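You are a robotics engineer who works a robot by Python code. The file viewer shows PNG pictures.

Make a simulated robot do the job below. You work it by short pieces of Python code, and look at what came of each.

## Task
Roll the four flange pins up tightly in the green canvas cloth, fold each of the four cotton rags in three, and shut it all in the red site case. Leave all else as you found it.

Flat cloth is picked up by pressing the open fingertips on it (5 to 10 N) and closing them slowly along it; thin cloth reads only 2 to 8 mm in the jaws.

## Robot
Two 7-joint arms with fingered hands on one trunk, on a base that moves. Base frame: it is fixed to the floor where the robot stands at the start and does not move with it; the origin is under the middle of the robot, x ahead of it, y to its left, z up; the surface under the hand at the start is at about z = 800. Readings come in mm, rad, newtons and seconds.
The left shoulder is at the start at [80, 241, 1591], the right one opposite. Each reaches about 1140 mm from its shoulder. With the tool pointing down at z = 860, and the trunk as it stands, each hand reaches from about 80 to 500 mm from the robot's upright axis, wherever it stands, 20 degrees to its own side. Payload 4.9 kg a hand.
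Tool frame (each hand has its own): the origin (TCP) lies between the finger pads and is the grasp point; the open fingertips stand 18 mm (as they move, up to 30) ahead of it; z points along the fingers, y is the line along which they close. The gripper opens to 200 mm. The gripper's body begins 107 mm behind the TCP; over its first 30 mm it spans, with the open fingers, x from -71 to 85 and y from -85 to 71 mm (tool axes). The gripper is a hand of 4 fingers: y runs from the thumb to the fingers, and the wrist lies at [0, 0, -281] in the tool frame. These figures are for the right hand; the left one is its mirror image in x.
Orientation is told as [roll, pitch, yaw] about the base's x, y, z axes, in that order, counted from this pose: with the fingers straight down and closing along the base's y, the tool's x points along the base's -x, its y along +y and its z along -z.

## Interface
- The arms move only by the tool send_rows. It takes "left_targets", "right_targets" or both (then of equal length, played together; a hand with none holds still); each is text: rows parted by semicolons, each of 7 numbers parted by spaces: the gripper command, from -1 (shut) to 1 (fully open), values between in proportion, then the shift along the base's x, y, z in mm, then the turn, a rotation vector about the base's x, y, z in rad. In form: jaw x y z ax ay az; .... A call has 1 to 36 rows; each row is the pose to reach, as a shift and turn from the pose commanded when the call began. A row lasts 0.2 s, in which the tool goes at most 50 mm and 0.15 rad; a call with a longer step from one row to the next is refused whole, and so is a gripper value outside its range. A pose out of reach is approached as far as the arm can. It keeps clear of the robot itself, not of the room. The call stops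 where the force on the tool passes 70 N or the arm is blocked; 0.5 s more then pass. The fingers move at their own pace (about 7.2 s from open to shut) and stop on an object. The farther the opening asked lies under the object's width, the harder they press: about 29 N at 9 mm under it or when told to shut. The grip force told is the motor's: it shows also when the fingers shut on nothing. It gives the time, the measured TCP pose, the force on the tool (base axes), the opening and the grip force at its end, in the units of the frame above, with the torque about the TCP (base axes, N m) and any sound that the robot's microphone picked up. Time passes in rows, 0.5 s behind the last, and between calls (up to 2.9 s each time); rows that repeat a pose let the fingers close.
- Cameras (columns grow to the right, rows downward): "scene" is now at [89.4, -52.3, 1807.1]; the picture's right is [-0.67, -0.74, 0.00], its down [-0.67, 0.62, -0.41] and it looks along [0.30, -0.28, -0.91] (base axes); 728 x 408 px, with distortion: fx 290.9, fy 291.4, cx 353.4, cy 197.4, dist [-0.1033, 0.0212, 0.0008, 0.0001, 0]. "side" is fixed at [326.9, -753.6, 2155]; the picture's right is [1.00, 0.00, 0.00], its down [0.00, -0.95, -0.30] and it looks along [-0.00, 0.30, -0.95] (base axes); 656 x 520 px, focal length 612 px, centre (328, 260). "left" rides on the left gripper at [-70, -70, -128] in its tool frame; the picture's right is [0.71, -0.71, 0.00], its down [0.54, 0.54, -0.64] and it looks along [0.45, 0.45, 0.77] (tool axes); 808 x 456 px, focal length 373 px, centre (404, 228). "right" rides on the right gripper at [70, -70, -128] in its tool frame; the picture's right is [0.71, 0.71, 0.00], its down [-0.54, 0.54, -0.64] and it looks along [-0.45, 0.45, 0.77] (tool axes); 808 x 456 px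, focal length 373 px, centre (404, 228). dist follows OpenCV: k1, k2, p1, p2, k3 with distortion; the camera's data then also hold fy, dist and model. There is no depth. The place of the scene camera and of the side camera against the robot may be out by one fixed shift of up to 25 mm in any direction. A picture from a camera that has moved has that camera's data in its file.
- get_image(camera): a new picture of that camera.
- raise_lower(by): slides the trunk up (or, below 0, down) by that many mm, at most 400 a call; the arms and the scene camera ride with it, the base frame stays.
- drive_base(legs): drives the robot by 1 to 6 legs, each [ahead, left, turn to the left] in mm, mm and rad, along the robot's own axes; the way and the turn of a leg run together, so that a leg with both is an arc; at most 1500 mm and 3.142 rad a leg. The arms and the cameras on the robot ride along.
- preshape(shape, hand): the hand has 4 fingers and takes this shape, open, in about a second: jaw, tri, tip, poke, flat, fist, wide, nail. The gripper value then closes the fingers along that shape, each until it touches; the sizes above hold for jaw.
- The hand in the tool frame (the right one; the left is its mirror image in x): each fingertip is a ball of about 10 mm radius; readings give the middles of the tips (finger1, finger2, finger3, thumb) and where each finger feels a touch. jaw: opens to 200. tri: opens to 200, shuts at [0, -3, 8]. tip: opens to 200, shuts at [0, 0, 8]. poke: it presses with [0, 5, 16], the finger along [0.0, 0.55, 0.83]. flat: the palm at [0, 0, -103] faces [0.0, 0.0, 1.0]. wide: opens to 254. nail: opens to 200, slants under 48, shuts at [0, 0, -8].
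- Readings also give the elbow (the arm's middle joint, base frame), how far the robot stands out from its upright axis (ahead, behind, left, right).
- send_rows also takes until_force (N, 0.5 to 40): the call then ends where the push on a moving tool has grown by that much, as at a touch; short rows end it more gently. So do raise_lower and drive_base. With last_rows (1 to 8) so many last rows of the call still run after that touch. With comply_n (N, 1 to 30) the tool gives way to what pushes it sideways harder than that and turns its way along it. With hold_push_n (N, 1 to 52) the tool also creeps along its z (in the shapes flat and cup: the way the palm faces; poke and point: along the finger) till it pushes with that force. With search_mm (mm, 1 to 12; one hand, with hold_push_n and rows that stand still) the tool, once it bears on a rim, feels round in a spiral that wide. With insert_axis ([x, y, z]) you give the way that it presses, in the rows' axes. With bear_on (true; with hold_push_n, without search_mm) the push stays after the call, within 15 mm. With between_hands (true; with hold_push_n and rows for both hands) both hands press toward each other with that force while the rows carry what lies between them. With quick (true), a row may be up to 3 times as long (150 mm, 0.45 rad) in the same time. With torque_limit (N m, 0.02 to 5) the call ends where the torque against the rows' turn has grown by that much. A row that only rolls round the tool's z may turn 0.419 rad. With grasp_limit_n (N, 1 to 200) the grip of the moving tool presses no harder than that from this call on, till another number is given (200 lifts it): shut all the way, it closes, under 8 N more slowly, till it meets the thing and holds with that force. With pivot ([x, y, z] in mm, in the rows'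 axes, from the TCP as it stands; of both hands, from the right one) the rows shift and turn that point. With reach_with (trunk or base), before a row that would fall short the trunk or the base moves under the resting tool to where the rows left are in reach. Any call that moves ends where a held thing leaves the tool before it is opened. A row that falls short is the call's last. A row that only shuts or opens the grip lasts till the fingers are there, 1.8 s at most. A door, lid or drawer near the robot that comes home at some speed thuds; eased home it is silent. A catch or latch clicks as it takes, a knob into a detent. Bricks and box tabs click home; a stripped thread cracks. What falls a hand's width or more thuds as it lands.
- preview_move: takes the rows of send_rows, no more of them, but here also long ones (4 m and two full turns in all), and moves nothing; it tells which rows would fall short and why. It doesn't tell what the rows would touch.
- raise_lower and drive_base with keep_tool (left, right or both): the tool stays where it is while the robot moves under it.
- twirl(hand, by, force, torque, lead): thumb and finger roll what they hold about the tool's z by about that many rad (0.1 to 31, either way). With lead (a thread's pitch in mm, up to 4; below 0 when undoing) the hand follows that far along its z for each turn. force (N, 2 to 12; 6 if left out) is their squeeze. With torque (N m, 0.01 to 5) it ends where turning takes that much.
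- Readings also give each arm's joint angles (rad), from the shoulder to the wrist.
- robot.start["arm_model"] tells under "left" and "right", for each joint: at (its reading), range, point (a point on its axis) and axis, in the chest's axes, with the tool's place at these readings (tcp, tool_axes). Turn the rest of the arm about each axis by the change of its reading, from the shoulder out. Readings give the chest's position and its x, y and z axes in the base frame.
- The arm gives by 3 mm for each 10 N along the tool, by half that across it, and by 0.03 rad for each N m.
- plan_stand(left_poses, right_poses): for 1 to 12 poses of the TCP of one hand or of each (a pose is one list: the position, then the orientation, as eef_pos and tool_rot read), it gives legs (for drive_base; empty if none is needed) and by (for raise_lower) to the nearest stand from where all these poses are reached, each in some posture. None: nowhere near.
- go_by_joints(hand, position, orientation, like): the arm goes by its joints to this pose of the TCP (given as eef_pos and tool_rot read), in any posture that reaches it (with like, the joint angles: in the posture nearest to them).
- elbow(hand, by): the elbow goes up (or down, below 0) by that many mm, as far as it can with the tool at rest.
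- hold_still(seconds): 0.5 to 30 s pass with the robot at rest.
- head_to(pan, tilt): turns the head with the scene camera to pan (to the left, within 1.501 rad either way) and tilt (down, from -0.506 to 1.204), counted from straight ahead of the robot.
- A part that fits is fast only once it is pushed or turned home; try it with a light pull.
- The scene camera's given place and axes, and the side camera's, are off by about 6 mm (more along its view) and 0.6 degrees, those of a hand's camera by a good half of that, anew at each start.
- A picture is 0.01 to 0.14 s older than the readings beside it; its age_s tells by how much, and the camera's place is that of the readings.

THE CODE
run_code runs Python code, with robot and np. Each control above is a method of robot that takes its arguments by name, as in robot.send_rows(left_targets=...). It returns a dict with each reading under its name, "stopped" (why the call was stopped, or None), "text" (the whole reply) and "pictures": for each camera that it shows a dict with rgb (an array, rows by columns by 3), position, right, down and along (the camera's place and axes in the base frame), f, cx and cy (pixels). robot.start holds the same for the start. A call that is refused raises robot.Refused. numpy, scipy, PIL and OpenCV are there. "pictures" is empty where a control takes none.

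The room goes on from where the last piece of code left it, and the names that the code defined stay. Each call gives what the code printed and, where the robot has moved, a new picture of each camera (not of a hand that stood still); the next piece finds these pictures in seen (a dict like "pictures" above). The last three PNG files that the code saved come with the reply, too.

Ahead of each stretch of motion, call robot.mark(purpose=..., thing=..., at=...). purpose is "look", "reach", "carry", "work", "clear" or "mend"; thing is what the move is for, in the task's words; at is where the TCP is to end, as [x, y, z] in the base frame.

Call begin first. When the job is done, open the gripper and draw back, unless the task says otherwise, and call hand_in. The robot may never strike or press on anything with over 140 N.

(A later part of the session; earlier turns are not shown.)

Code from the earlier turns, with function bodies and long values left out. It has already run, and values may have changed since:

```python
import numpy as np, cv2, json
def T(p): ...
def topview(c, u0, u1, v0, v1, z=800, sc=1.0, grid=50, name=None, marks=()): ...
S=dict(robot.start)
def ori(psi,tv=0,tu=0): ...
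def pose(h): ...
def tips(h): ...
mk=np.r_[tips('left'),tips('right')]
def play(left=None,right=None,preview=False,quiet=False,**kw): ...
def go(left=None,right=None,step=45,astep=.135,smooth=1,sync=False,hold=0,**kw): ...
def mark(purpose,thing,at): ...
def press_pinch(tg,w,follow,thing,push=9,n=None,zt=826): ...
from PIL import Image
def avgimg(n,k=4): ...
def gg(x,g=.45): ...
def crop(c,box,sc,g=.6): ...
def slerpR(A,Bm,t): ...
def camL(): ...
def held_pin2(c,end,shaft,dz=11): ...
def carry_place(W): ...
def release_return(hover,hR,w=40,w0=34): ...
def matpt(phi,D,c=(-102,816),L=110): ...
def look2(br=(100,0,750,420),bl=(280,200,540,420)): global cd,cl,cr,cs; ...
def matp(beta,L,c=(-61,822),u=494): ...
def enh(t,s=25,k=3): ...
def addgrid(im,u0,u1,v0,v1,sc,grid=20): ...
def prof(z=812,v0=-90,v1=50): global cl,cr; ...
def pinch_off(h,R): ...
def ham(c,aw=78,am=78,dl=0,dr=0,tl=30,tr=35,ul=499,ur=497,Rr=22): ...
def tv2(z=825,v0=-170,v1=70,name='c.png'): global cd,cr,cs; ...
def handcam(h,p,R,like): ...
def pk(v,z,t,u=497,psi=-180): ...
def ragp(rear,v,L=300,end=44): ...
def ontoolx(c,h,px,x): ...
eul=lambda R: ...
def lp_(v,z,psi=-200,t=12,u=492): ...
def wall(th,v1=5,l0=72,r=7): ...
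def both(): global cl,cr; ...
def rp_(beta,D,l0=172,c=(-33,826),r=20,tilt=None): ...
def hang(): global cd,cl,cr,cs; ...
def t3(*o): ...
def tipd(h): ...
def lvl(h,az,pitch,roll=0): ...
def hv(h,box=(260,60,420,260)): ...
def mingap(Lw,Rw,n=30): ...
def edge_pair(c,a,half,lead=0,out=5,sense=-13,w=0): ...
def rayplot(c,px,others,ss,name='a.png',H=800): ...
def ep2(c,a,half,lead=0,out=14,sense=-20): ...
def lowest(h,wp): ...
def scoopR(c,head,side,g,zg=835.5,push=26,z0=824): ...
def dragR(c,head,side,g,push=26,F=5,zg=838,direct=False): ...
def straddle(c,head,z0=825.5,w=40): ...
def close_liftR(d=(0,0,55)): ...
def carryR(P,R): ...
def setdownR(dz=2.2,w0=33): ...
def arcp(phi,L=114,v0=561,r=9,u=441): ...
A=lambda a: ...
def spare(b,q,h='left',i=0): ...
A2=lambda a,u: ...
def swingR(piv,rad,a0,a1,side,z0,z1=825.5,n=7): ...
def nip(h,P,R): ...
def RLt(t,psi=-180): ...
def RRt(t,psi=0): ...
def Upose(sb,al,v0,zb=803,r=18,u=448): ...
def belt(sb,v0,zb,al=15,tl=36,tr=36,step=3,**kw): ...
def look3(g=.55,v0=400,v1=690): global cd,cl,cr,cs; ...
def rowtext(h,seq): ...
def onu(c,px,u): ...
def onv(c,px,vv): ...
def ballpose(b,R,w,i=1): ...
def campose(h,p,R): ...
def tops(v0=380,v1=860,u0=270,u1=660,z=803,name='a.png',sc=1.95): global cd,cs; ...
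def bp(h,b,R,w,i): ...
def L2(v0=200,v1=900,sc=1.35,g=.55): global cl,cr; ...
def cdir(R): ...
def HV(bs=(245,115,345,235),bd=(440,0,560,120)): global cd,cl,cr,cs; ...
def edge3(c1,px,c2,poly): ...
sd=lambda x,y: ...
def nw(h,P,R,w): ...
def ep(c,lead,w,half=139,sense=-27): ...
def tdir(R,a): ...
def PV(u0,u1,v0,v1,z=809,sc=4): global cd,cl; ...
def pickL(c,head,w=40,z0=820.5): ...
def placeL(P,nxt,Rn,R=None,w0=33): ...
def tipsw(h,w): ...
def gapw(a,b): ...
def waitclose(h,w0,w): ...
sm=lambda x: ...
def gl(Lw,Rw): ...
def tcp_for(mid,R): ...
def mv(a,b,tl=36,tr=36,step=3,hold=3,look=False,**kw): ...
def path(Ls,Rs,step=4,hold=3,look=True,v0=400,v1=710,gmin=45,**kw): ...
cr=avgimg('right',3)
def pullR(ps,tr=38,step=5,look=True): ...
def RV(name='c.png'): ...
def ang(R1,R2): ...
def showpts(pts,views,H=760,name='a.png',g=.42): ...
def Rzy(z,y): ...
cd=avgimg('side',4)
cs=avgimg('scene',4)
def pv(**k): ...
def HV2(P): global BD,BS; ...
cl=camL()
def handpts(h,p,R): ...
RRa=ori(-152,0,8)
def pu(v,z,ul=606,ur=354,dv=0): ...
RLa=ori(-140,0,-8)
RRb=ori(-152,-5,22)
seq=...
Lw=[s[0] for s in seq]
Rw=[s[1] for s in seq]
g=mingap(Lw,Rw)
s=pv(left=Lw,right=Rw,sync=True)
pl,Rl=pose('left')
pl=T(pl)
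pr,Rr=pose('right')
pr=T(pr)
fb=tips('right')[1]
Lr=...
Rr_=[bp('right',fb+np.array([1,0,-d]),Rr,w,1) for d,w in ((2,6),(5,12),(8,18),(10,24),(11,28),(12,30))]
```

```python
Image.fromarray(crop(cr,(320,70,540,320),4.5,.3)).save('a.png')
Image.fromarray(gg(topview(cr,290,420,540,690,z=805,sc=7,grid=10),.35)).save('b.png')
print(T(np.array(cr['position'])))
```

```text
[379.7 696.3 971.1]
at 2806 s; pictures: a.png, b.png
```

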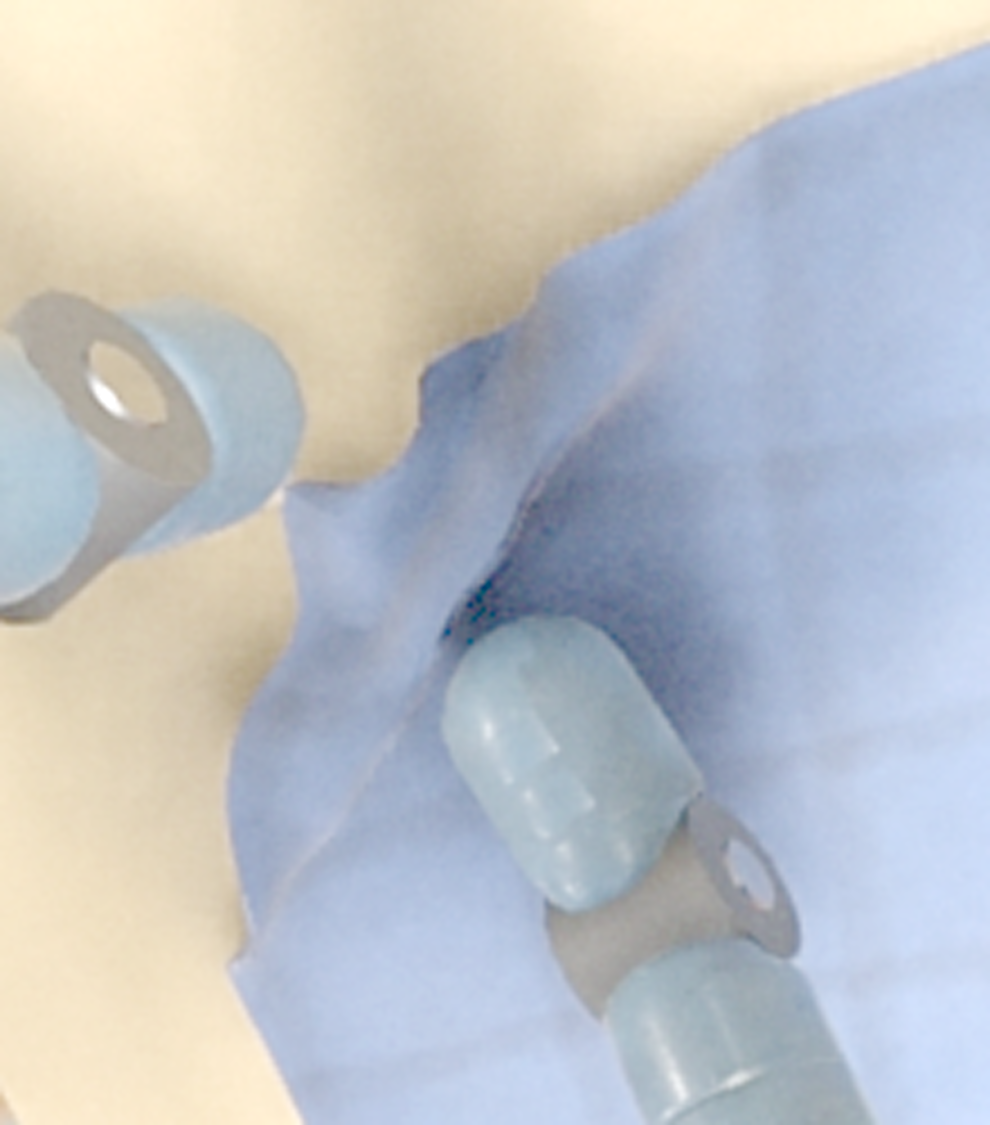

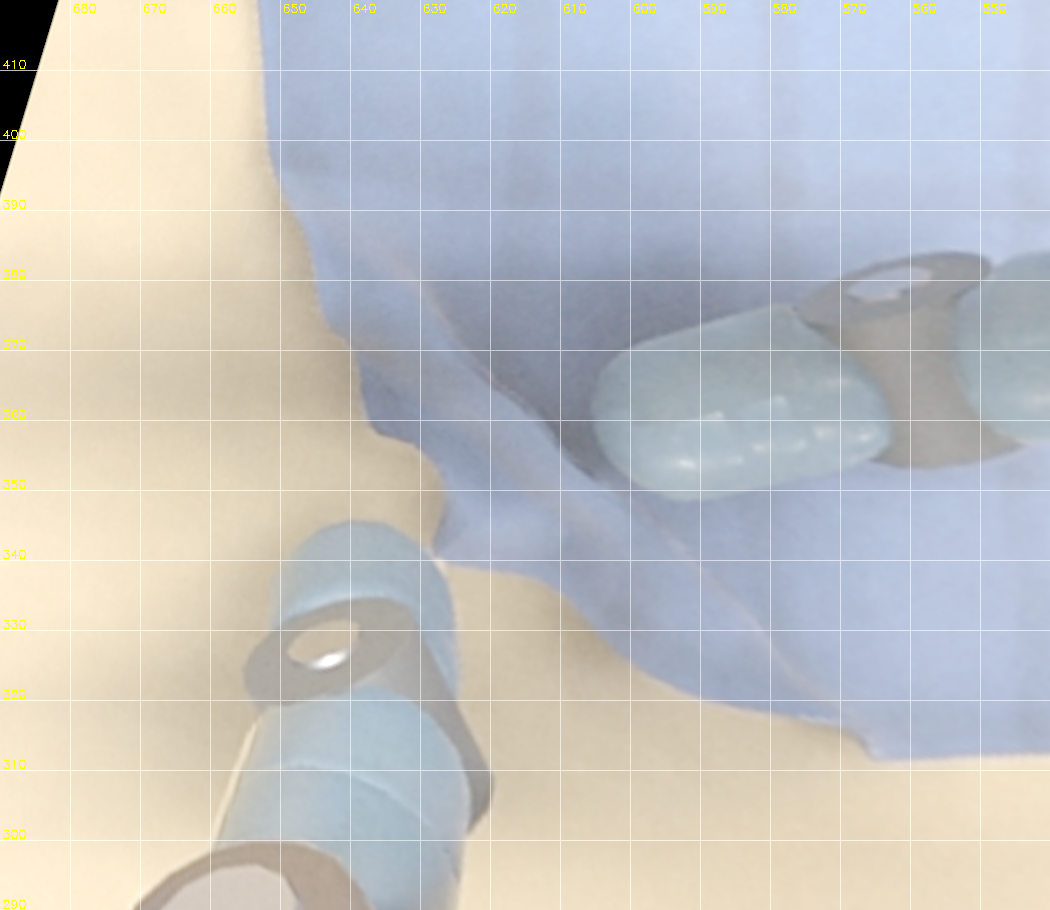

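```python
Rr=pose('right')[1]
Rw=[bp('right',b,Rr,30,1) for b in [(352,610,815.5),(330,633,814.5),(305,658,814.5),(296,664,835),(310,640,880)]]
Lw=[(np.array([590,650,880.]),pose('left')[1],40)]*1+[(np.array([585,665,900.]),pose('left')[1],40)]*4
print(min(mingap(Lw,Rw)),pv(right=Rw))
mark('work','blue cotton rag',(300,660,822))
r=go(left=Lw,right=Rw,sync=True,step=10,quiet=True)
L2(300,800,1.85)
Image.fromarray(gg(topview(cr,290,420,540,690,z=803,sc=7,grid=10),.35)).save('c.png')
```

```text
(92, 257) OK
[[604.1222585855462, 641.9196055337881, 894.2138969233624], [566.5633285725327, 687.5014712847634, 888.8027703366324]] [[309.19603995092626, 639.989909829509, 880.3297636805004], [287.0013633698536, 682.3386029589528, 886.4603853202512]] [-1.7  1.1 -2.4] [-1.   1.7 -1.3]
at 2810 s; pictures: scene, right, left, side, a.png, b.png, c.png
```

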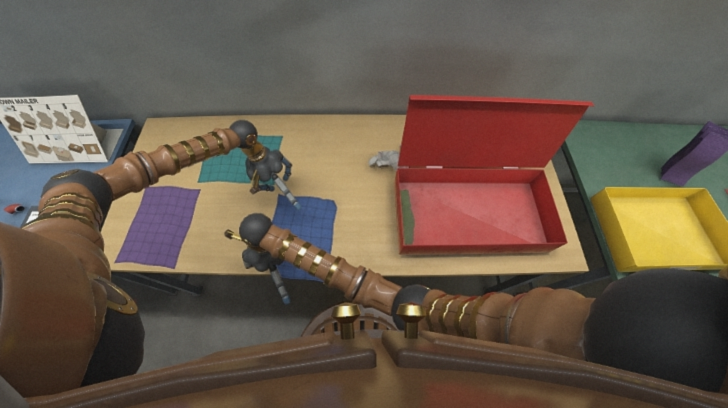

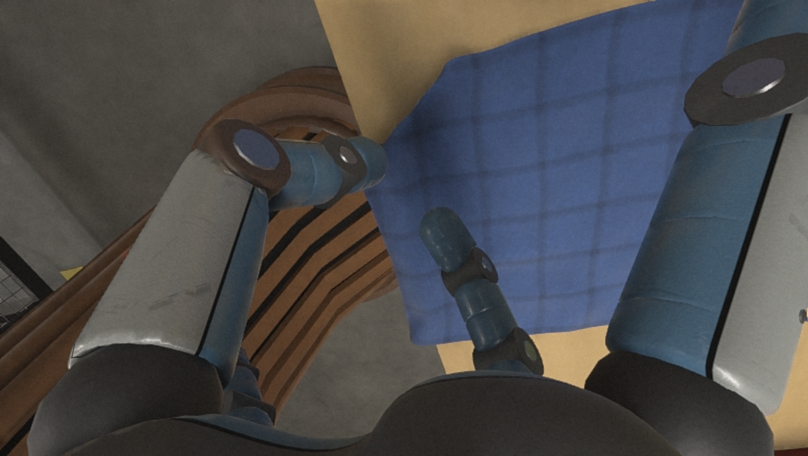

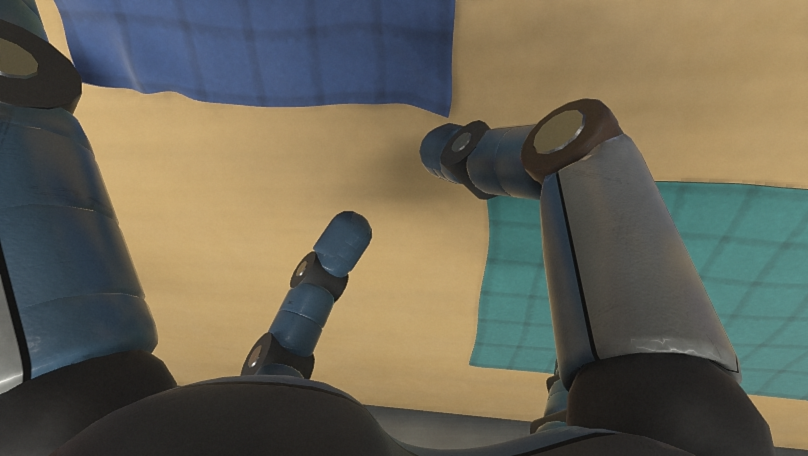

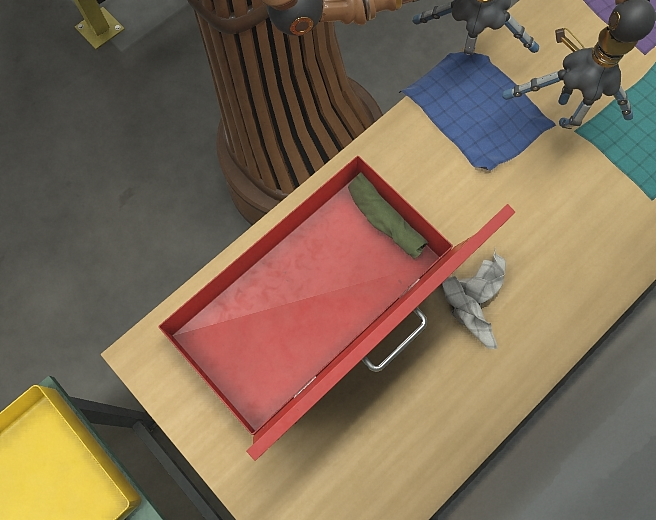

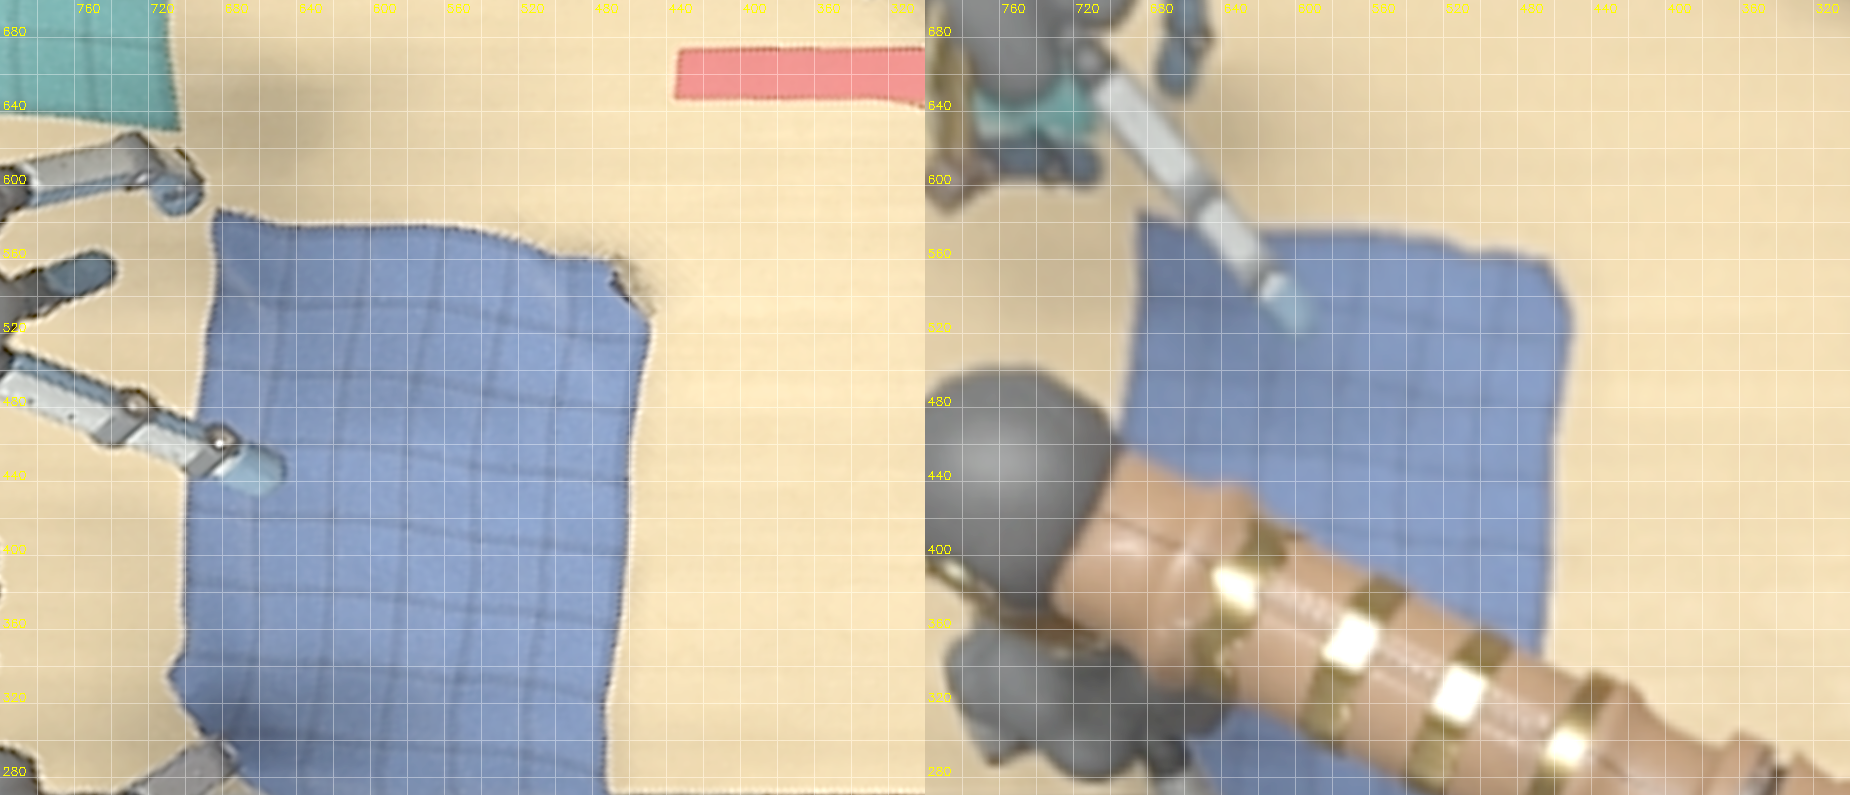

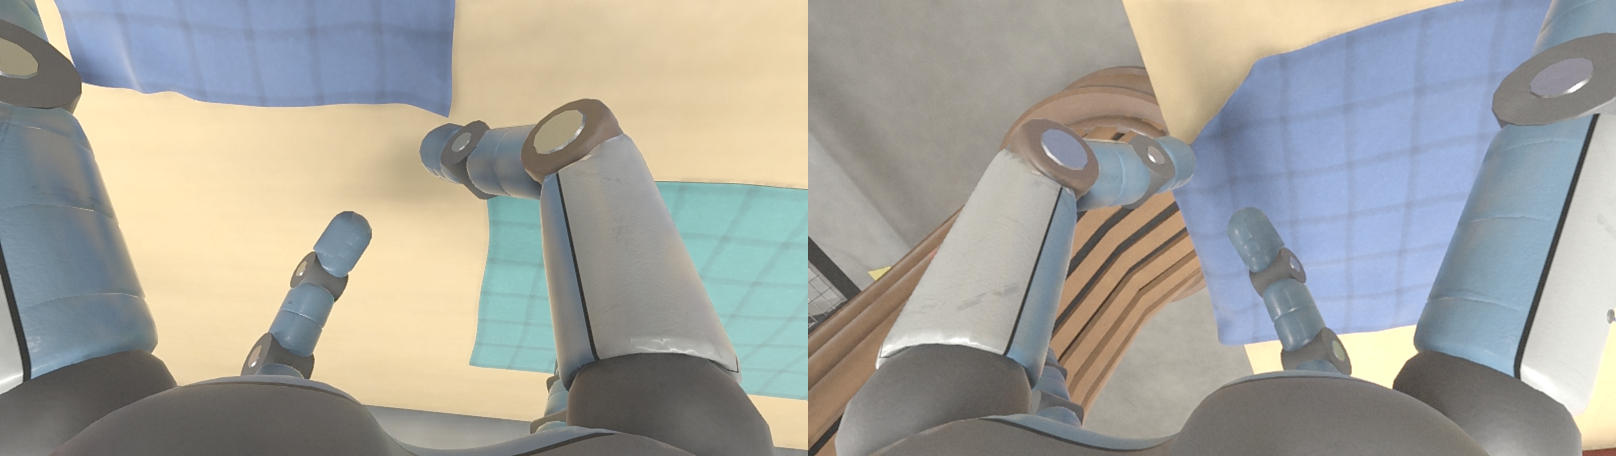

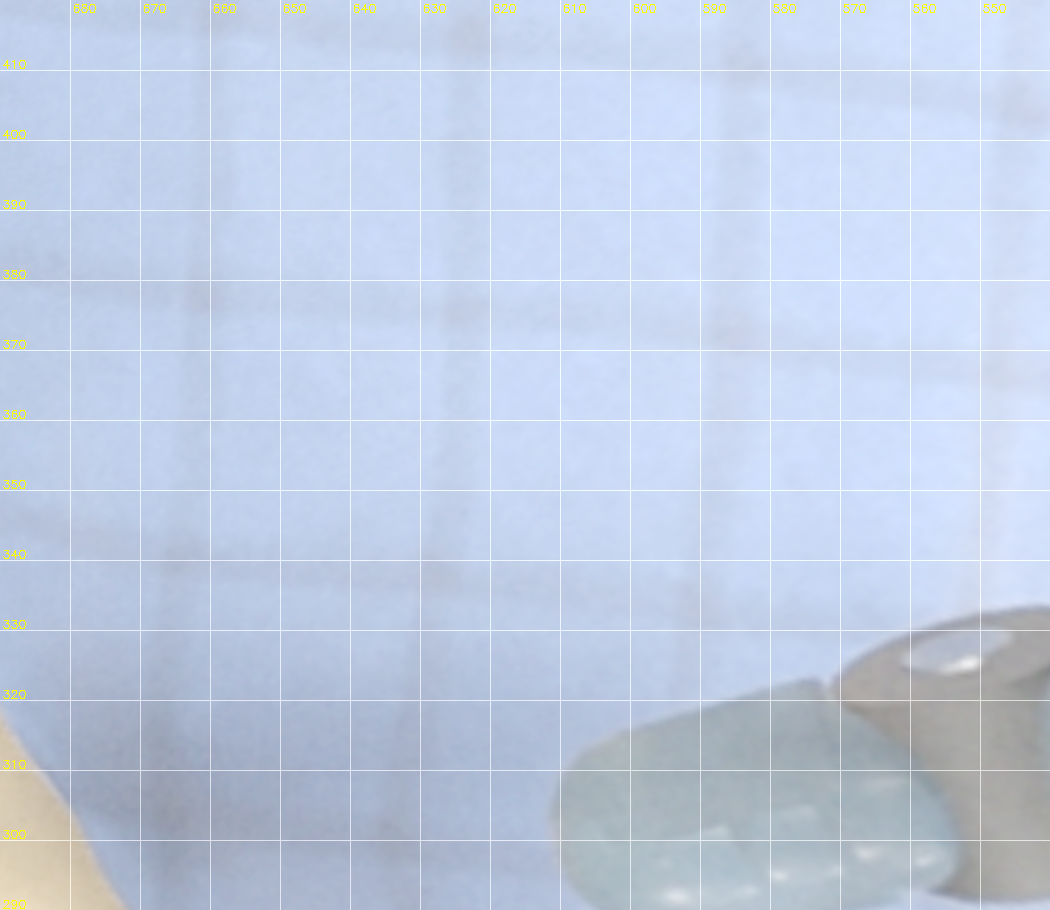

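```python
Image.fromarray(np.hstack([gg(topview(c_,230,620,420,730,z=803,sc=2.8,grid=20),.55) for c_ in (cd,cr)])).save('a.png')
Image.fromarray(np.hstack([gg(topview(c_,230,620,420,730,z=803,sc=2.8,grid=20),.55) for c_ in (cs,cl)])).save('b.png')
```

```text
at 2810 s; pictures: a.png, b.png
```

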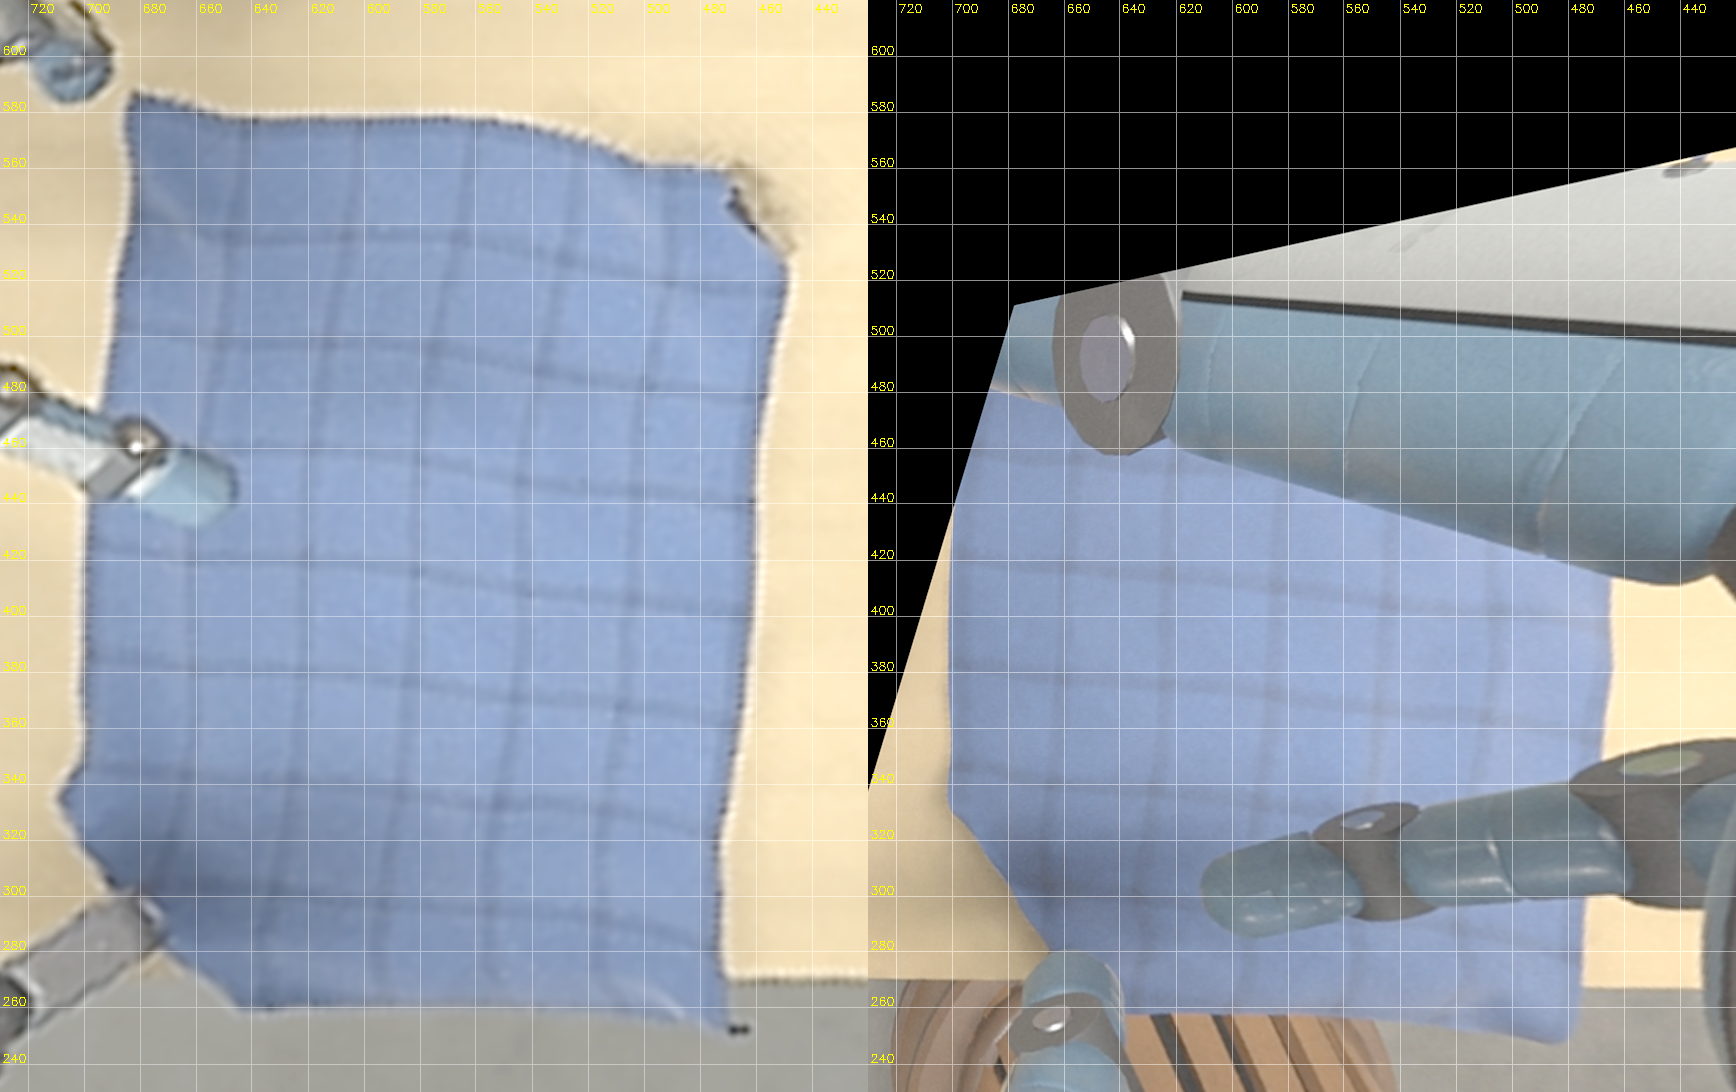

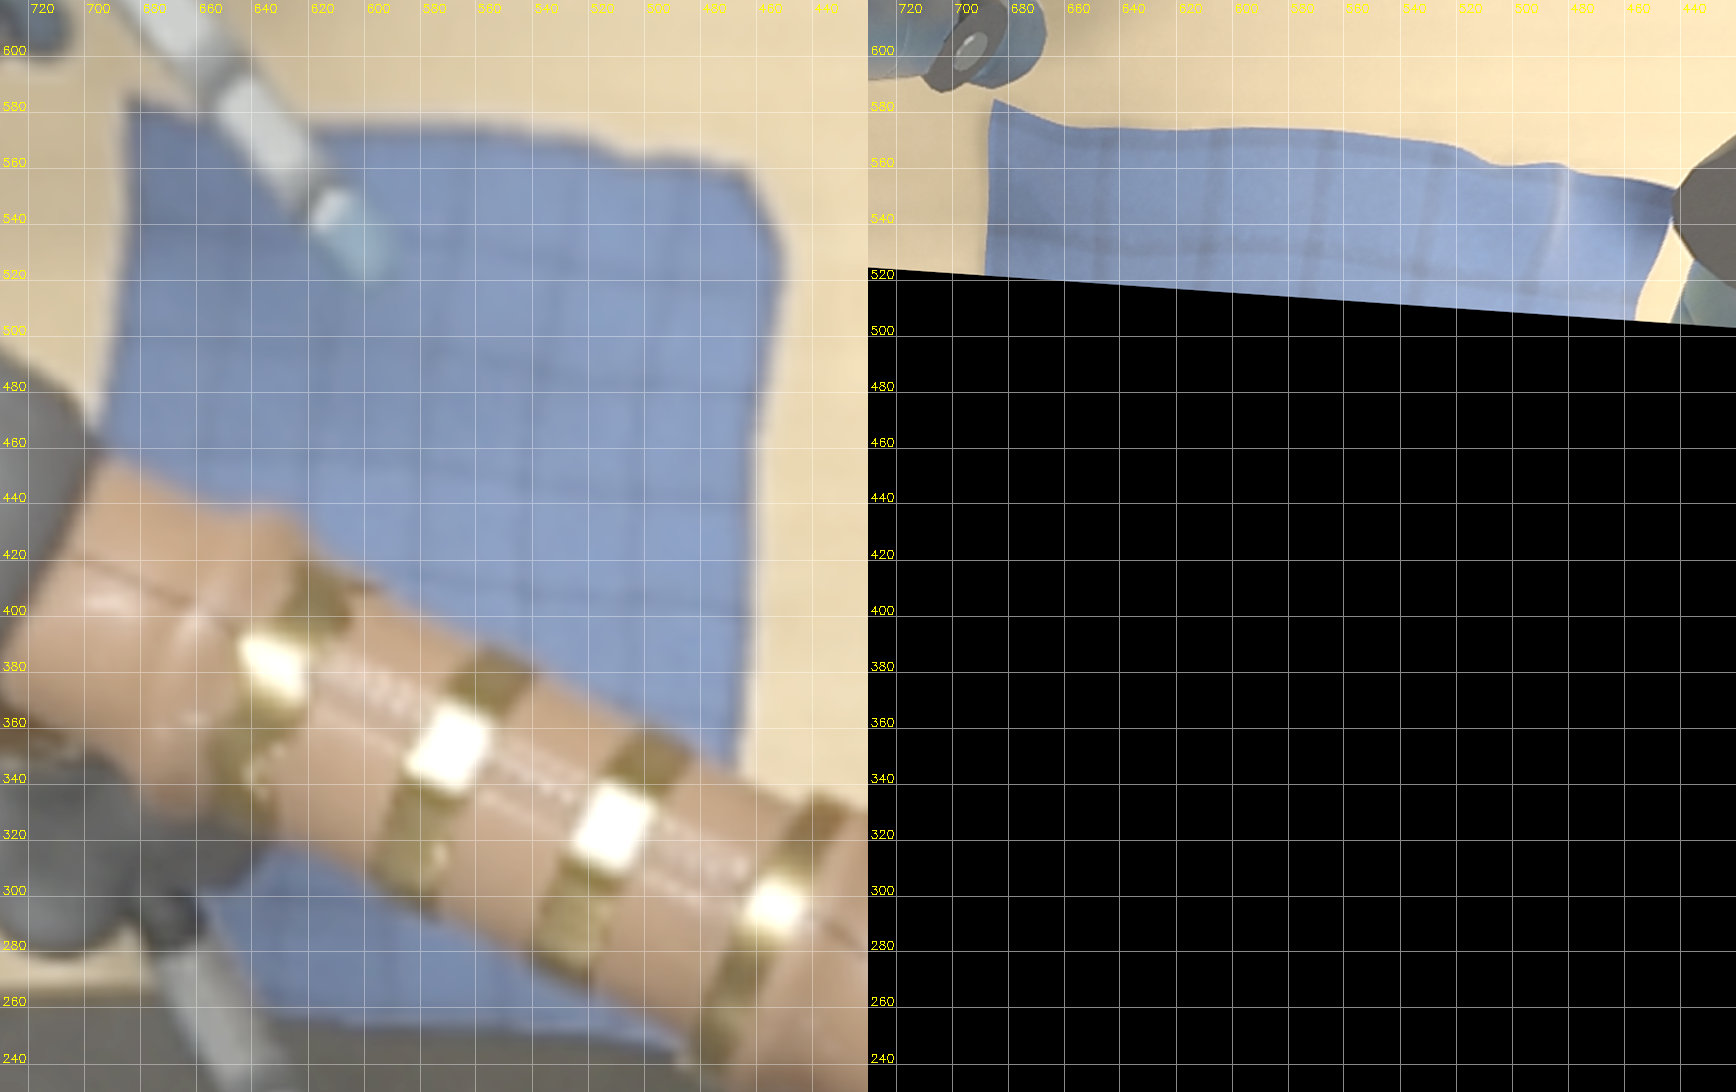

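```python
RN=ori(-114,0,0)
pL=(473,675);pR=(452,478)
Lw=[(np.array([560,690,905.]),slerpR(pose('left')[1],RN,.5),42),(np.array([*pL,865.]),RN,42)]
Rw=[(np.array([375,520,900.]),slerpR(pose('right')[1],RN,.7),42),(np.array([*pR,865.]),RN,42)]
g=mingap(Lw,Rw);s=pv(left=Lw,right=Rw,sync=True);print(g[::2],s)
assert min(g)[0]>=45 and s=='OK'
mark('reach','blue cotton rag',(*pL,820))
r=go(left=Lw,right=Rw,sync=True,step=30,quiet=True,hold=1)
cl=camL();cr=avgimg('right',3);cd=avgimg('side',3)
def tv2(cs_,u0,u1,v0,v1,z=803,sc=3,marks=None,name='a.png',g=.5):
    ims=[]
    for c_ in cs_:
        im=gg(topview(c_,u0,u1,v0,v1,z=z,sc=sc,grid=20),g).copy()
        for m in (marks if marks is not None else []):
            cv2.circle(im,(int((v1-m[1])*sc),int((u1-m[0])*sc)),4,(255,0,0),-1)
        ims.append(im)
    Image.fromarray(np.hstack(ims)).save(name)
mk=[tips(h)[i] for h in ('left','right') for i in (1,3)]
tv2((cl,cr),380,600,430,730,marks=mk)
```

```text
[(103, 285), (97, 276), (90, 267), (86, 259), (83, 253), (82, 249), (72, 247), (61, 246), (51, 248), (39, 244), (24, 228), (12, 214), (19, 204), (39, 199), (43, 198)] OK
Traceback (most recent call last):
  File "code634", line 6, in <module>
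    assert min(g)[0]>=45 and s=='OK'
           ^^^^^^^^^^^^^^^^^^^^^^^^^
AssertionError
at 2810 s; pictures: scene, side
```

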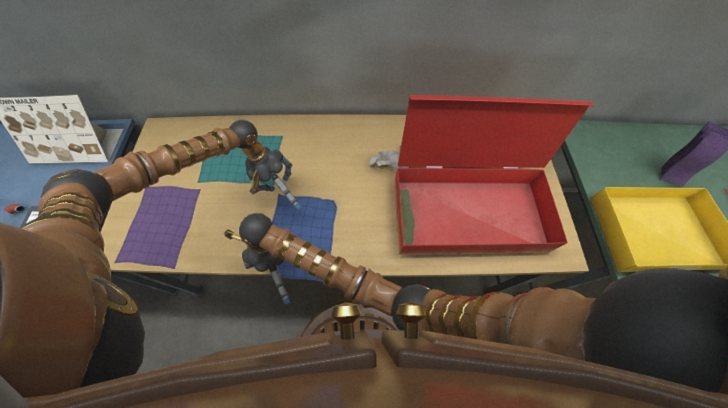

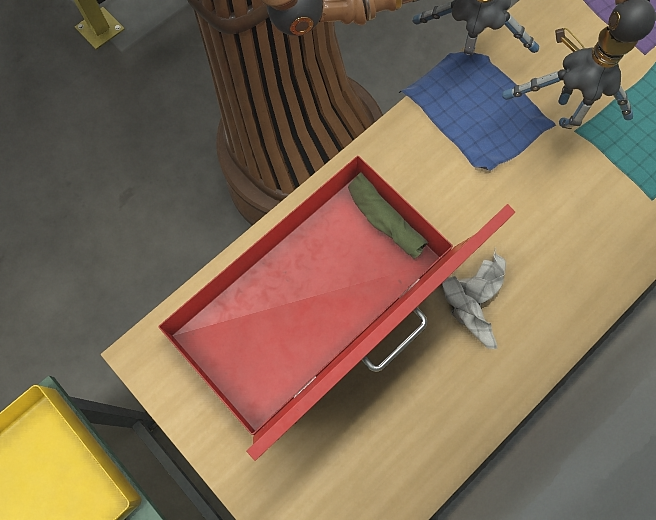

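```python
for se in (12,15,18,21):
    RN=ori(-96+se,0,0)
    Lw=[(np.array([545,690,900.]),slerpR(pose('left')[1],RN,.5),42),(np.array([*pL,865.]),RN,42)]
    Rw=[(np.array([350,545,900.]),slerpR(pose('right')[1],RN,.5),42),(np.array([*pR,865.]),RN,42)]
    g=mingap(Lw,Rw);print(se,min(g),g[-1],gapw(Lw[-1],Rw[-1]))
```

```text
12 (41, 198) (41, 198) 43
15 (39, 195) (46, 198) 41
18 (38, 195) (43, 198) 38
21 (38, 194) (41, 198) 37
at 2810 s; pictures: none, as the robot has not moved
```

```python
RN=ori(-96+13.5,0,0)
Lw=[(np.array([545,695,900.]),slerpR(pose('left')[1],RN,.5),42),(np.array([*pL,865.]),RN,42)]
Rw=[(np.array([350,540,900.]),slerpR(pose('right')[1],RN,.5),42),(np.array([*pR,865.]),RN,42)]
g=mingap(Lw,Rw);s=pv(left=Lw,right=Rw,sync=True);print(g[::2],s)
assert min(g)[0]>=39 and s=='OK'
mark('reach','blue cotton rag',(*pL,820))
r=go(left=Lw,right=Rw,sync=True,step=30,quiet=True,hold=1)
cl=camL();cr=avgimg('right',3);cd=avgimg('side',3)
def tv2(cs_,u0,u1,v0,v1,z=803,sc=3,marks=None,name='a.png',g=.5):
    ims=[]
    for c_ in cs_:
        im=gg(topview(c_,u0,u1,v0,v1,z=z,sc=sc,grid=20),g).copy()
        for m in (marks if marks is not None else []):
            cv2.circle(im,(int((v1-m[1])*sc),int((u1-m[0])*sc)),4,(255,0,0),-1)
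        ims.append(im)
    Image.fromarray(np.hstack(ims)).save(name)
mk=[tips(h)[i] for h in ('left','right') for i in (1,3)]
tv2((cl,cr),380,600,430,730,marks=mk)
```

```text
[(103, 285), (97, 275), (90, 265), (85, 257), (81, 251), (79, 248), (78, 247), (77, 246), (71, 234), (62, 221), (53, 210), (46, 203), (43, 198), (44, 196), (47, 198)] OK
at 2813 s; pictures: scene, right, left, side, a.png
```

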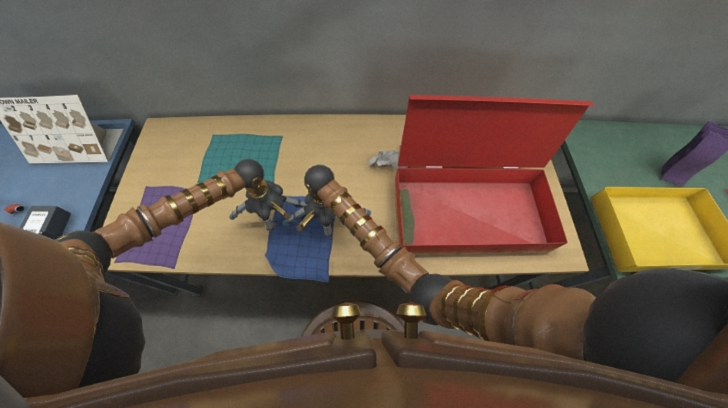

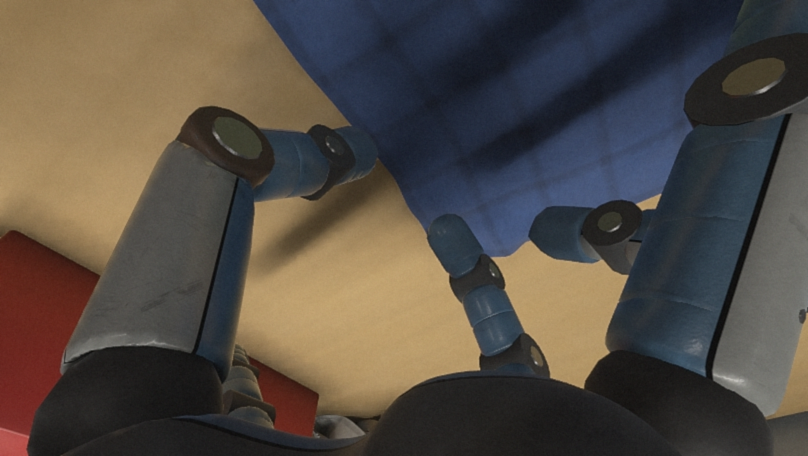

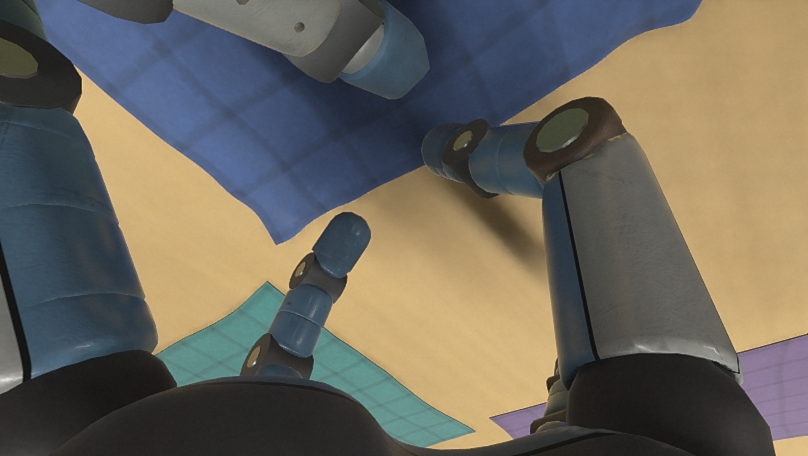

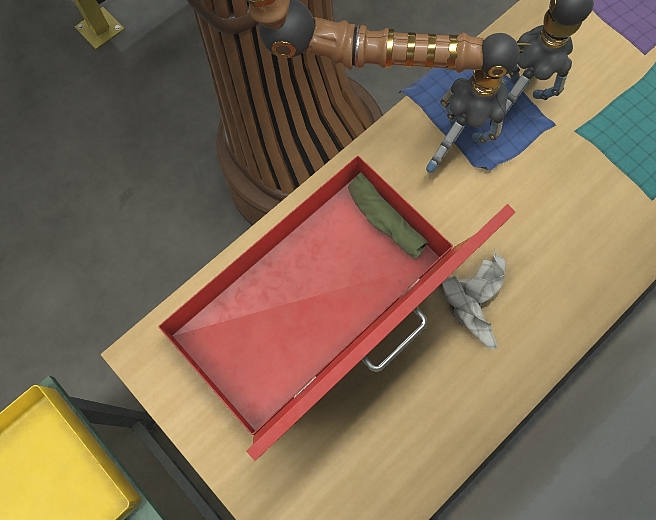

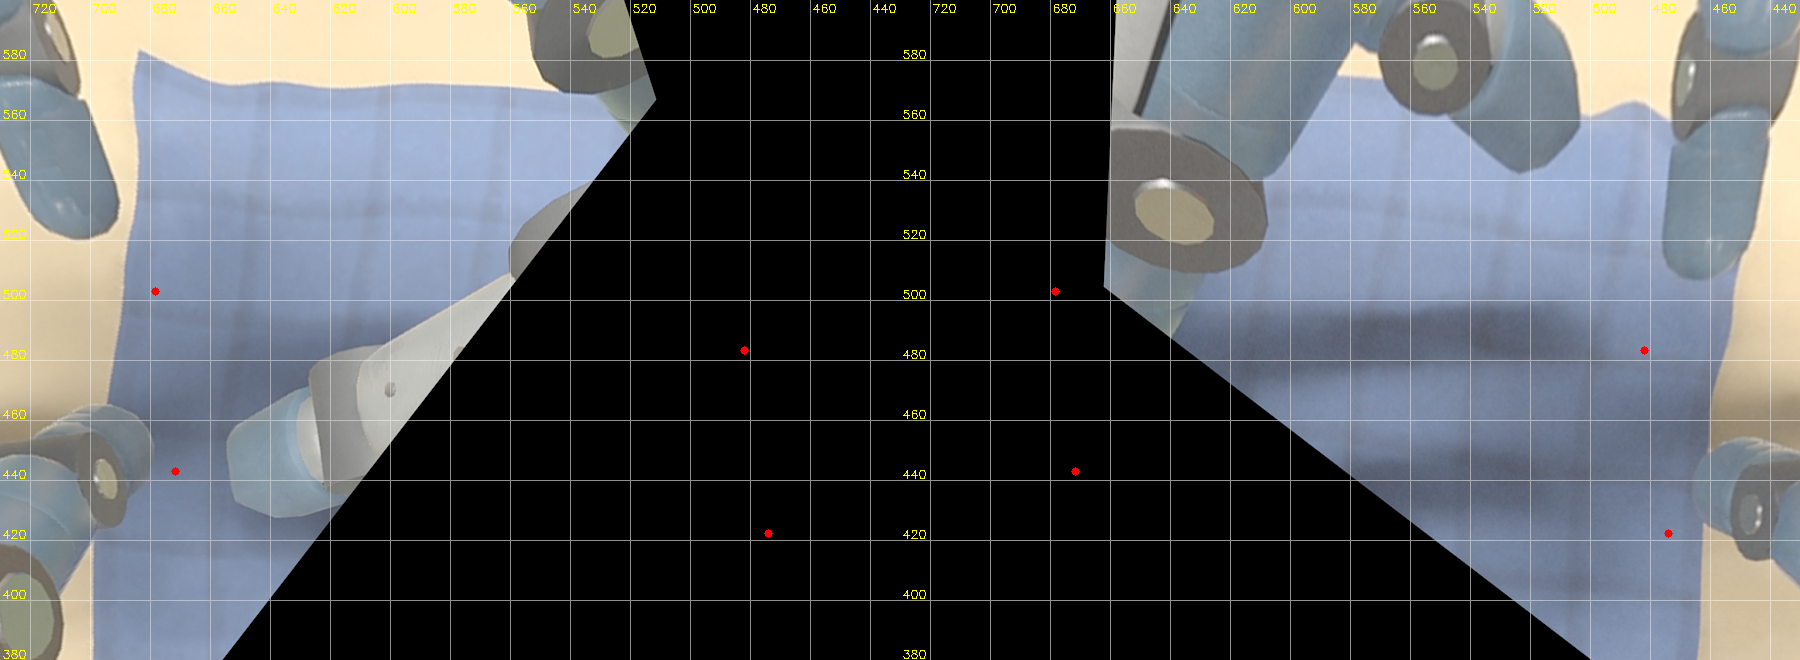

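```python
pL=(470,675.5);pR=(454,478)
RN=ori(-94.6+13.5,0,0)
r=press_pinch({'left':(pL,RN,(0,0)),'right':(pR,RN,(0,0))},42,0,'blue cotton rag',push=11,zt=826)
print(tipd('left'),tipd('right'))
a={}
for h in ('left','right'):
    p,R=pose(h);p=T(p);a[h]=[(p+[-d*.15,0,d],R,0) for d in (4,10,20,33,48,62)]
r=play(**a,grasp_limit_n=20,quiet=True)
print(tipd('left'),tipd('right'))
L2(350,850,1.85)
```

```text
{'left': (np.float64(816.8), np.float64(6.3)), 'right': (np.float64(819.3), np.float64(11.4))}
  > left_mean force: [-1.39, 2.51, 10.72]
  > left_touch: [-, -, [117.6, 0.0, 14.6], -]
  > right_mean force: [0.8, 1.15, 10.74]
  > left joints allow a turn about the tool's z of: [4.363, -2.793]
  > right joints allow a turn about the tool's z of: [2.443, -3.665]
left T [469.6 675.5 814.7] psi,tv,tu [-81.1   0.1  -0.2] F [-2.4 -0.2 10.2] w 31.7 g 7.2 q [1.2, 0.85, -2.12, 1.56, 0.78, -1.16, 0.9]
right T [454.4 478.6 819.2] psi,tv,tu [-80.5  -0.3   0.5] F [-0.3  1.5 10.4] w 3.4 g 6.2 q [-0.56, 0.21, -0.16, 1.3, 0.04, -1.49, 0.55]
t 2820.6 stand [ -47.3  372.     0.3 1600.4]
left [[-118.2, -0.4, 5.6], [-0.2, 15.8, 3.8], [117.4, 0.6, 6.0], [-0.2, -16.0, 2.9]]
right [[114.5, -0.1, 5.9], [1.1, 10.2, 6.7], [-116.2, 0.3, 5.7], [0.0, -9.8, 7.6]]
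31.8 20.1
18.1 18.6
[[467.57425906521667, 677.2794013507327, 870.3000000000001], [450.0181026341072, 673.6973109880512, 867.6]] [[453.3438159995193, 480.2991273131137, 869.8498066880783], [435.16927030947403, 476.86040330995786, 868.3561312914225]] [-0.6  1.9 -0.5] [0.7 0.4 0. ]
at 2830 s; pictures: scene, right, left, side, a.png, b.png
```

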